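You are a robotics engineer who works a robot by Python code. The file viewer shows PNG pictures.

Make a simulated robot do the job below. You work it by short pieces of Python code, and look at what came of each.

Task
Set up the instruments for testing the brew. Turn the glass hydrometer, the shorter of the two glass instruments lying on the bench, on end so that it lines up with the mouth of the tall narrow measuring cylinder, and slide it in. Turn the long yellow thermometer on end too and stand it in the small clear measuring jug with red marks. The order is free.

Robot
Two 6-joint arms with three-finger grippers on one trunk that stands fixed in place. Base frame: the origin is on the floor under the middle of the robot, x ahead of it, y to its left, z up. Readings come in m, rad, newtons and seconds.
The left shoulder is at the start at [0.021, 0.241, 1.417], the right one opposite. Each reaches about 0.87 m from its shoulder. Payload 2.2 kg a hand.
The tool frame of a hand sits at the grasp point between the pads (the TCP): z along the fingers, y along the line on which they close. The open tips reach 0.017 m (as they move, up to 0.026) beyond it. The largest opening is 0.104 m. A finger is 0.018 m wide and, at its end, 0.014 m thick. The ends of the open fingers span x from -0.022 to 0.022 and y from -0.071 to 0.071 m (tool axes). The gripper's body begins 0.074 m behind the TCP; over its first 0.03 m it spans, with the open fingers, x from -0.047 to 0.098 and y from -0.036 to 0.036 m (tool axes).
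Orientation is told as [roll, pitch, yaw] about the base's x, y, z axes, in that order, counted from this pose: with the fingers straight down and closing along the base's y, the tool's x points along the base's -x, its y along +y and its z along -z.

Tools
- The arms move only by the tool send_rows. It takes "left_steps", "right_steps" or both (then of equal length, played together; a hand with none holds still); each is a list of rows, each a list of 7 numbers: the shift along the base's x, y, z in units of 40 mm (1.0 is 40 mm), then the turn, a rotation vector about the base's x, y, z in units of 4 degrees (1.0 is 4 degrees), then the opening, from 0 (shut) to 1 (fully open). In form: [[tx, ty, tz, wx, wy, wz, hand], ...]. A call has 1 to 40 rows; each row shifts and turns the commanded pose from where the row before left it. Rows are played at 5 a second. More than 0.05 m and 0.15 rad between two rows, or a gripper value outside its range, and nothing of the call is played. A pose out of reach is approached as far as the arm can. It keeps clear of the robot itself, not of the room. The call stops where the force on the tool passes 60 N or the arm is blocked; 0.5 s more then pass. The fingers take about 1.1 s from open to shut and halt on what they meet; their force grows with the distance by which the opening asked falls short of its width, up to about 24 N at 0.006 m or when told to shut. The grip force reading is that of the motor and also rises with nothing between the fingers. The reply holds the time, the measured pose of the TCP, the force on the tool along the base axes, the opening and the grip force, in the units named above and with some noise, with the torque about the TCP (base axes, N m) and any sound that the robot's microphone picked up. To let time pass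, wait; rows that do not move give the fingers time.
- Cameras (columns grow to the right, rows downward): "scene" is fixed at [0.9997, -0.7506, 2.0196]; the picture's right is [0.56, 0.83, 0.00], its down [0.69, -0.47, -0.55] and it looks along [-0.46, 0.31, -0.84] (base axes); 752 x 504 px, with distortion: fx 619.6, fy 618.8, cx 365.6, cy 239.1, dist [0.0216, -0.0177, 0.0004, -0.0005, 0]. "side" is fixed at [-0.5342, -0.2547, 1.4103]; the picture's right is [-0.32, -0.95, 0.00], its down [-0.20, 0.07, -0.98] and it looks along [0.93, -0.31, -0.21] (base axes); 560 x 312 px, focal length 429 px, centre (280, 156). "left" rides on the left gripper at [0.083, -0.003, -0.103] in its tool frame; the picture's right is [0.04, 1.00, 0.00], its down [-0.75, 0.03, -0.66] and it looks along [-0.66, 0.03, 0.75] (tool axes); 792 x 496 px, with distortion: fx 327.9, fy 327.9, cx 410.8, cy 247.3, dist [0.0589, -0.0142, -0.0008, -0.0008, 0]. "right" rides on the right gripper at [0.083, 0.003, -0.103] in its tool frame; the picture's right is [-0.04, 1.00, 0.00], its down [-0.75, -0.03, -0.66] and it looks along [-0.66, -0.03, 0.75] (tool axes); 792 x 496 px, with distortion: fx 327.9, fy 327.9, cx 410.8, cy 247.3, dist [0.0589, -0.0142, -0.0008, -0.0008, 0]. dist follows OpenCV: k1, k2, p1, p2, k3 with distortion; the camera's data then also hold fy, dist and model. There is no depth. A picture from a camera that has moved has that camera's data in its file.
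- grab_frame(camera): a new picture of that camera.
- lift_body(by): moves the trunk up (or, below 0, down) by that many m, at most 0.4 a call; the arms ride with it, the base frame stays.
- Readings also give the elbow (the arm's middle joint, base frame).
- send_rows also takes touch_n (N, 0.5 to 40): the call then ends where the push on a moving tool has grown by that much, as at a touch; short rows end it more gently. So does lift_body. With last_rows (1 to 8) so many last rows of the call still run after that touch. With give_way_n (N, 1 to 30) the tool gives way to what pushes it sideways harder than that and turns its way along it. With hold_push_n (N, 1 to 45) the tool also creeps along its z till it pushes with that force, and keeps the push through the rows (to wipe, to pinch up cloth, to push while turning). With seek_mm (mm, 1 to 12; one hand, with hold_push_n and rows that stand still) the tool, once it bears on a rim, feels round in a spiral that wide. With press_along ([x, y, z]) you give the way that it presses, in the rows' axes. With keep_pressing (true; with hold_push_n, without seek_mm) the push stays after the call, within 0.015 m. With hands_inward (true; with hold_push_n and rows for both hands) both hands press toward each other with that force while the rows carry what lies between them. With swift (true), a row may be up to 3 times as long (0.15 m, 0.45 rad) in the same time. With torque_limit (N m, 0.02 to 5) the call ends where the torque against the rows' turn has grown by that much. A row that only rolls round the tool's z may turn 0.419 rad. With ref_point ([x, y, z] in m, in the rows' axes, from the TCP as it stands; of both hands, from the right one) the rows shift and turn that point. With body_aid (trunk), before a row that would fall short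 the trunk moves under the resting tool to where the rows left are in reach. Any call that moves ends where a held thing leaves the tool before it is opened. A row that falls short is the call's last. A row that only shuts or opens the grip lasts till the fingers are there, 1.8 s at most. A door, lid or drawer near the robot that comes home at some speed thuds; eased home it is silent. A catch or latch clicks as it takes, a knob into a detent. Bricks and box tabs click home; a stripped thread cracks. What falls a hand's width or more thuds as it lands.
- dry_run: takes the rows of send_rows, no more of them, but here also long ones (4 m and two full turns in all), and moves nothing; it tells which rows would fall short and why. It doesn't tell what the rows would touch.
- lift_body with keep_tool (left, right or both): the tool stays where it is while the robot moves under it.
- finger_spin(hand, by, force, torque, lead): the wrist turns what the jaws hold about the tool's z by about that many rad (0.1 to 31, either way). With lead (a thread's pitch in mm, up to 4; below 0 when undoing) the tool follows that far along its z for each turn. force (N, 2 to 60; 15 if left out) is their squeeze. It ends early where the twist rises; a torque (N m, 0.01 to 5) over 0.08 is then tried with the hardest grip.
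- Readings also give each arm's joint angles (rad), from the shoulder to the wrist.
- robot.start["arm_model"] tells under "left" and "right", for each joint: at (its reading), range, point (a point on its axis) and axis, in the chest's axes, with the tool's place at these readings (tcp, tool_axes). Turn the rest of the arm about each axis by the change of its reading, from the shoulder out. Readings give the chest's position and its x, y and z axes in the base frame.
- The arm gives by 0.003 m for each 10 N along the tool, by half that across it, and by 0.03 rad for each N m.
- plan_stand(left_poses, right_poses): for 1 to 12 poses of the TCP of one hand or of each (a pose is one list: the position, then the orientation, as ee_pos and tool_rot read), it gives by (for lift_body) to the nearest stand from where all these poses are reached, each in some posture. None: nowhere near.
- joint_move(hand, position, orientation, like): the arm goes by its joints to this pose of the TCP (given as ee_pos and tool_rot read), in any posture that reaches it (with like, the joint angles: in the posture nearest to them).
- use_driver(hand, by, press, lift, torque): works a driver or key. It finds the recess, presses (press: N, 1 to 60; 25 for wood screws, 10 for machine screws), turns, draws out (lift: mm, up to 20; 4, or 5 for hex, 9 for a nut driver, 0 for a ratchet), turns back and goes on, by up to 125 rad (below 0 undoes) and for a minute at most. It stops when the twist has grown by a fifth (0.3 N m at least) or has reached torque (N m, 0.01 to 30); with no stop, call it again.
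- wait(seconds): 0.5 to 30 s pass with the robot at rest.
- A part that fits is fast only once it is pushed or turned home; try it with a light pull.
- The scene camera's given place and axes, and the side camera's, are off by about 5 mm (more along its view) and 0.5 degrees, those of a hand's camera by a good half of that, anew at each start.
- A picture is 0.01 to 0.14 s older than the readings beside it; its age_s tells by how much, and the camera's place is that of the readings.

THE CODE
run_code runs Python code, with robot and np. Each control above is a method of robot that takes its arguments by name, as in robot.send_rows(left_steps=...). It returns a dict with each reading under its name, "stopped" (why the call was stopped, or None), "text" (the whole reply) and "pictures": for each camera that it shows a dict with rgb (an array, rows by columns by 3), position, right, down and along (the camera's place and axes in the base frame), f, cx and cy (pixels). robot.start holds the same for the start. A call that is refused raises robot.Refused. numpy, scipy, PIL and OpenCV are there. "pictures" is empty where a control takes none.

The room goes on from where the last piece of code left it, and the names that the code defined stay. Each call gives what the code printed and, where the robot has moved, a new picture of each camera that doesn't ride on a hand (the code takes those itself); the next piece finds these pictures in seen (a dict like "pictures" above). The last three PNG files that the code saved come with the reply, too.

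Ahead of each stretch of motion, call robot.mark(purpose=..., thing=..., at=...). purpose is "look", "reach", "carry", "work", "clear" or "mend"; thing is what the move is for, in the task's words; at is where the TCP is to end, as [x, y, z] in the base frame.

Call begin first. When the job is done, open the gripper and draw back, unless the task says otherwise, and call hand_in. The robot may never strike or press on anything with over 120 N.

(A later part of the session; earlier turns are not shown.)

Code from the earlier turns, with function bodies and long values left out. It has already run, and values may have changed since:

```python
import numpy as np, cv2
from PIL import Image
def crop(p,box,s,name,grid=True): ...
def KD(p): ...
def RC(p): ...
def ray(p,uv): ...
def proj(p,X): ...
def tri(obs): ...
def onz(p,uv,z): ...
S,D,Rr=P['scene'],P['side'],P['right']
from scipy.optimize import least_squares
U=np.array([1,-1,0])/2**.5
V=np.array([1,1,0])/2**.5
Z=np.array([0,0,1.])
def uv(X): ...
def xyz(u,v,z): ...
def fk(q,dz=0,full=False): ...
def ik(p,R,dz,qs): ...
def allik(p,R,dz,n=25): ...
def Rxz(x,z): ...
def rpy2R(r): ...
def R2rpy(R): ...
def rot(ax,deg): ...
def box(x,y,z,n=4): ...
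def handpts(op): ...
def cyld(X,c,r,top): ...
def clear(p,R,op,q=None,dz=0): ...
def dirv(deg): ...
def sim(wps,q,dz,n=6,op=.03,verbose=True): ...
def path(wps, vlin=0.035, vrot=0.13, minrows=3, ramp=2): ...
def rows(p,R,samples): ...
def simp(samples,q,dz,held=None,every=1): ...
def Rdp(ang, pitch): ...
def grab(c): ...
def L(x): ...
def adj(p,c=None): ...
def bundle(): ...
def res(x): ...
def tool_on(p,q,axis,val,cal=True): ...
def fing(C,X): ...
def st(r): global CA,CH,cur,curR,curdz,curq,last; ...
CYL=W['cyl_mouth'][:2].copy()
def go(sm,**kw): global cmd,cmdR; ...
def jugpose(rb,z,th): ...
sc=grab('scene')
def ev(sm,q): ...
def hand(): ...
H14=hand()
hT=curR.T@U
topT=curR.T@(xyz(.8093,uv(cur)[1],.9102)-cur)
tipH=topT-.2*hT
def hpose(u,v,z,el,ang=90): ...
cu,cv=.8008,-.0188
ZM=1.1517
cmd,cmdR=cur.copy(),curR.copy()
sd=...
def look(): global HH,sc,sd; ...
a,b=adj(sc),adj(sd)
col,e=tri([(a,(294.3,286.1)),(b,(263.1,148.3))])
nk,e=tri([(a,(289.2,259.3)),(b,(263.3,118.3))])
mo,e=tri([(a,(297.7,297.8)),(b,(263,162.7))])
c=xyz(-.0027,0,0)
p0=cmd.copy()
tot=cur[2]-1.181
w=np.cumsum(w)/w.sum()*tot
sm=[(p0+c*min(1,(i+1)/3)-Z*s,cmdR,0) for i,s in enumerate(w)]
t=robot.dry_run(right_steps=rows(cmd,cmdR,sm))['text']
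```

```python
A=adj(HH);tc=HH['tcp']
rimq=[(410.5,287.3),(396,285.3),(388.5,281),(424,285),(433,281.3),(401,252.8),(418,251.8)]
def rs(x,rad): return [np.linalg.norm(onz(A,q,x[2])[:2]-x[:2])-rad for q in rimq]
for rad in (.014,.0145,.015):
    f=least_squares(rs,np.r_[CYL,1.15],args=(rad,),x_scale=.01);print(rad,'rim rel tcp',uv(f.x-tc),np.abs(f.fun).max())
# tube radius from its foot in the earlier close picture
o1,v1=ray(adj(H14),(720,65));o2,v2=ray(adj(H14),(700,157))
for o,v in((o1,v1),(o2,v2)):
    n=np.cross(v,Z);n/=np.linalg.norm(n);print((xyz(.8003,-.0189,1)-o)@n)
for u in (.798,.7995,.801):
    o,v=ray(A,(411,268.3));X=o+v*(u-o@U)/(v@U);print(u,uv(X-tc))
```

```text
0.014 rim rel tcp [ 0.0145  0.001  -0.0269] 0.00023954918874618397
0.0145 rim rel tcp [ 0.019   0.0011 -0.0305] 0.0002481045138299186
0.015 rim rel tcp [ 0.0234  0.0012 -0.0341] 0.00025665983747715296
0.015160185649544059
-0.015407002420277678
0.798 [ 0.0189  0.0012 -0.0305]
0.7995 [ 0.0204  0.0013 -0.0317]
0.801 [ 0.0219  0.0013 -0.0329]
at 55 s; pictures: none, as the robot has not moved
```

```python
p0=cmd.copy()
r=go([(p0-Z*s+V*.0008*s/.007,cmdR,0) for s in (.0025,.0045,.006,.007)],touch_n=2)
if r['stopped'] is None:
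    pb=cmd-U*.10+Z*.07
    robot.mark(purpose='clear',thing='glass hydrometer',at=L(pb))
    r=go([(cmd,cmdR,.026)]*3);print(r['text'].split('right_elbow')[1])
look();crop(sc,(250,230,350,385),6,'a.png');crop(HH,(320,170,500,425),4,'b.png')
```

```text
t 56.0 stopped None uv [ 0.778  -0.0182  1.1742] x [-0.1056  0.002   0.9944] z [0.9944 0.0031 0.1056] F [0.4, 0.3, 0.4] M [0.01, 0.01, -0.01] op 0.0082 ff 24.2 q [ 0.169  0.737  1.939 -0.644 -1.051 -1.986] chest [ 0.0064 -0.      1.2927]
err [ 0.0003 -0.0012 -0.0006] []
t 57.2 stopped None uv [ 0.7786 -0.0185  1.1741] x [-0.1076  0.0021  0.9942] z [0.9942 0.0051 0.1076] F [0.4, -0.5, -0.7] M [-0.01, 0.0, 0.01] op 0.0262 ff 0.0 q [ 0.168  0.74   1.939 -0.642 -1.052 -1.984] chest [ 0.0064 -0.      1.2927]
err [ 0.0008 -0.0015 -0.0007] []
: [0.0932, -0.4715, 1.0448]
right joints allow a turn about the tool's z of: [4.887, -0.873]
trunk travel left (down, up): [-0.484, 0.258]
chest position: [0.0064, -0.0, 1.2927]
chest axes: [[0.9997, 0.0, -0.0242], [0.0, 1.0, 0.0002], [0.0242, -0.0002, 0.9997]]
at 57 s; pictures: scene, side, a.png, b.png
```

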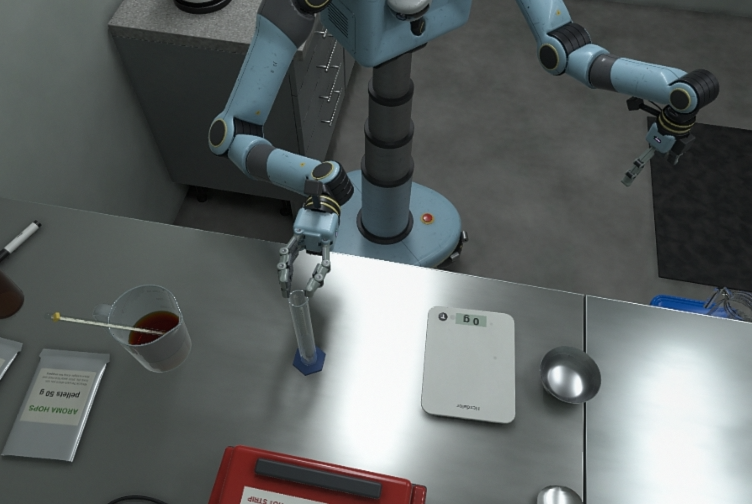

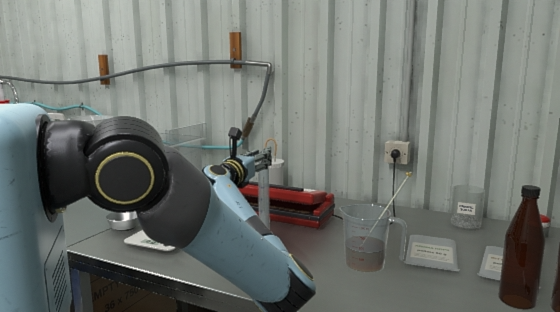

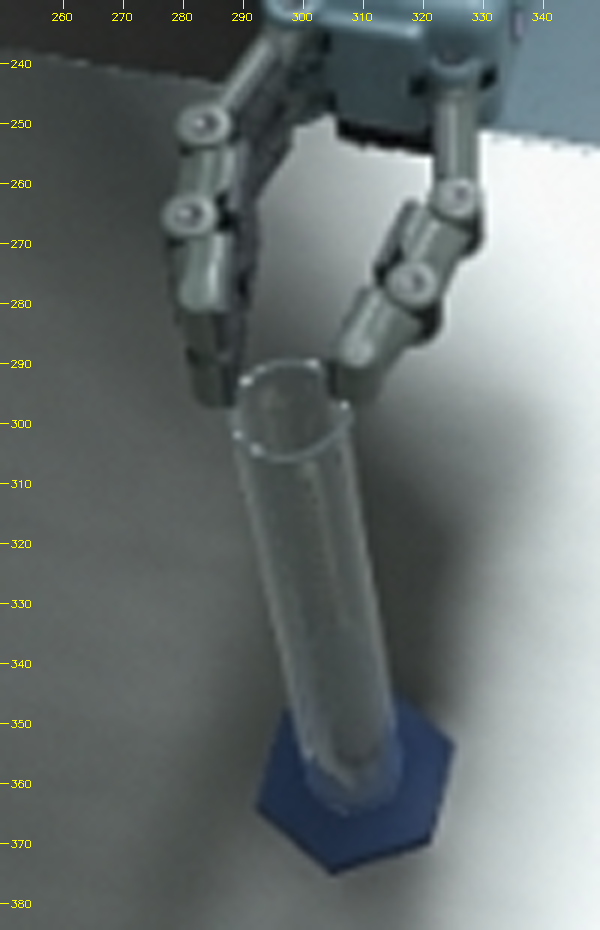

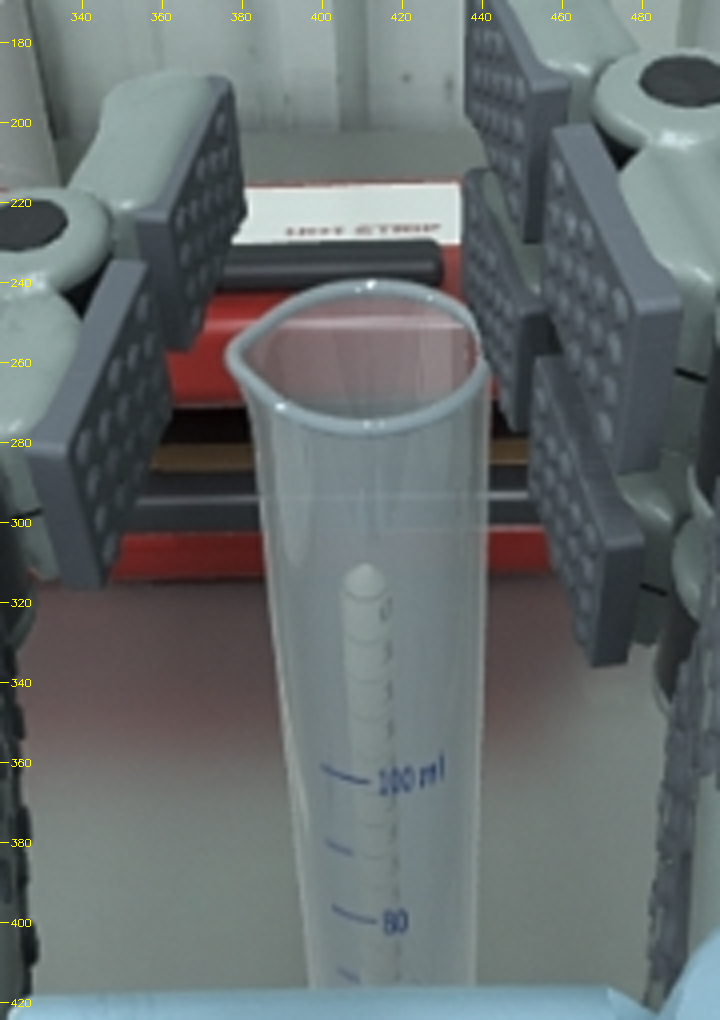

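```python
sm=path([(cmd,cmdR,.026),(cmd+Z*.02-U*.008,cmdR,.05),(pb,Rdp(90,85),.104)],vlin=.025)
t=robot.dry_run(right_steps=rows(cmd,cmdR,sm))['text'];print(t)
if 'every row' in t:
    r=go(sm);r=robot.wait(seconds=2);print(r['text'].split('right_ee_pos')[1])
look();crop(sc,(30,260,350,390),4,'a.png');Image.fromarray(HH['rgb']).save('b.png')
df=np.abs(sc['rgb'].astype(int)-S['rgb']).max(2);Image.fromarray(np.clip(df*4,0,255).astype(np.uint8)).save('c.png')
```

```text
every row is in reach
t 59.3 stopped None uv [ 0.6784 -0.0185  1.2448] x [ 0.0827 -0.0008  0.9966] z [ 0.9966  0.0018 -0.0827] F [1.3, -0.9, 0.1] M [0.03, 0.02, 0.0] op 0.1039 ff 0.1 q [ 0.258  0.819  2.36  -0.309 -1.583 -2.258] chest [0.0067 0.0003 1.2927]
err [ 0.0006 -0.0015 -0.    ] []
: [0.4659, -0.493, 1.2432]
right_tool_rot: [-0.014, 1.489, 2.342]
right_wrist_force: [0.0, 0.3, 0.7]
right_mean force: [0.15, 0.03, 0.08]
right_moment: [0.0, 0.02, 0.01]
right_opening: 0.1039
right_finger_force: 0.1
right_joint angles: [0.257, 0.817, 0.0, 2.36, -0.312, -1.583, -2.258]
right_elbow: [0.1108, -0.4918, 1.0708]
trunk travel left (down, up): [-0.484, 0.258]
chest position: [0.0064, -0.0, 1.2927]
chest axes: [[0.9997, 0.0, -0.0242], [0.0, 1.0, 0.0001], [0.0242, -0.0001, 0.9997]]
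at 61 s; pictures: scene, side, a.png, b.png, c.png
```

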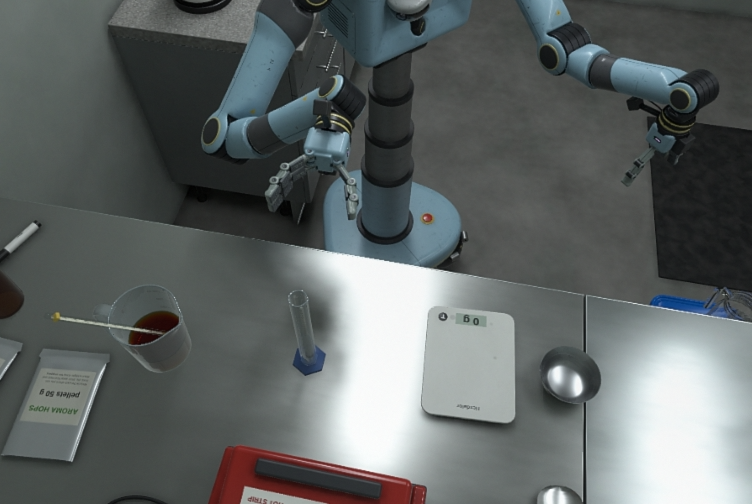

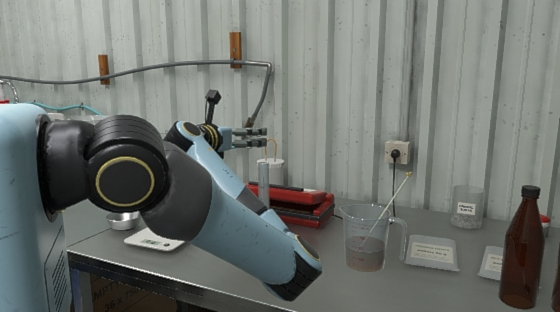

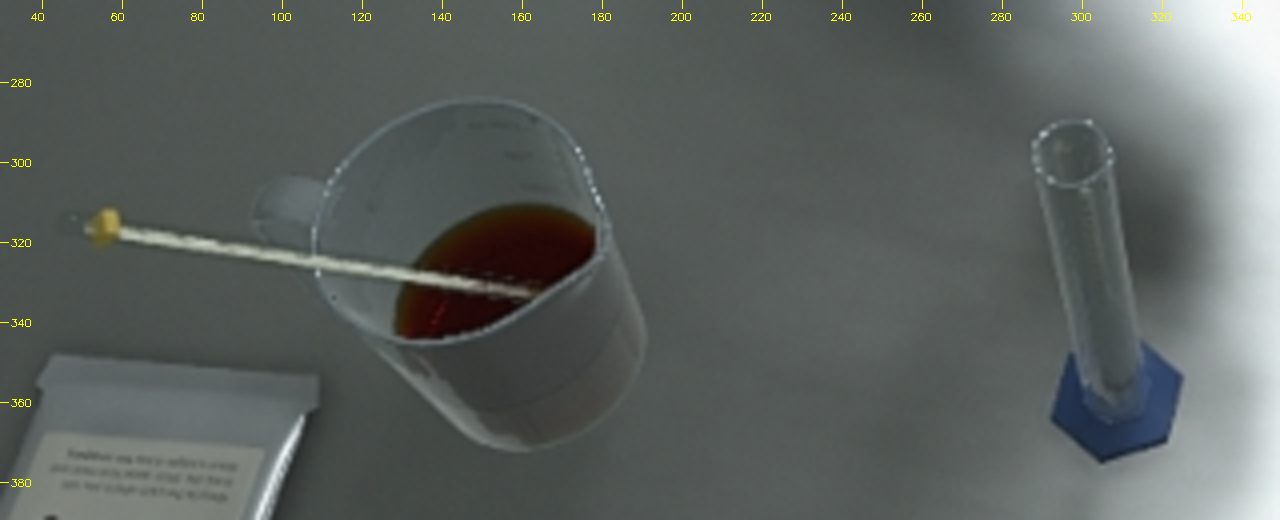

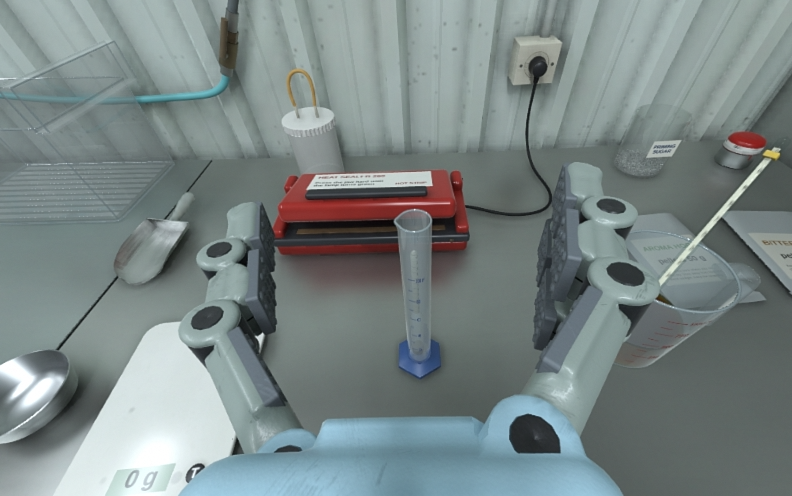

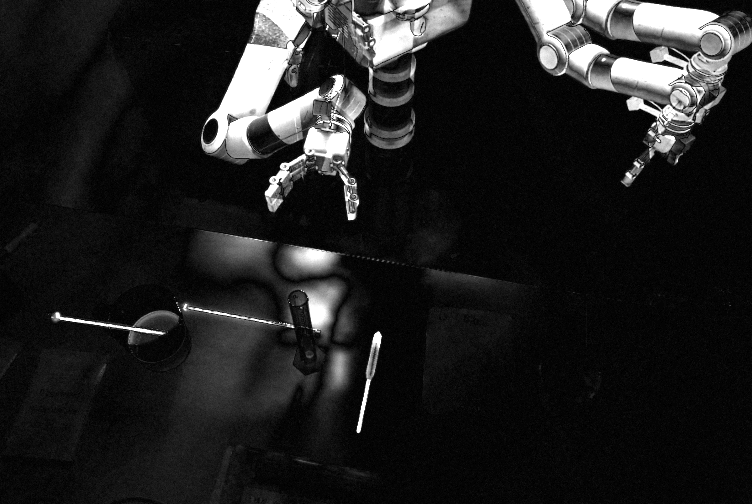

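Request:
hand_in()

```text
Handed in.
```

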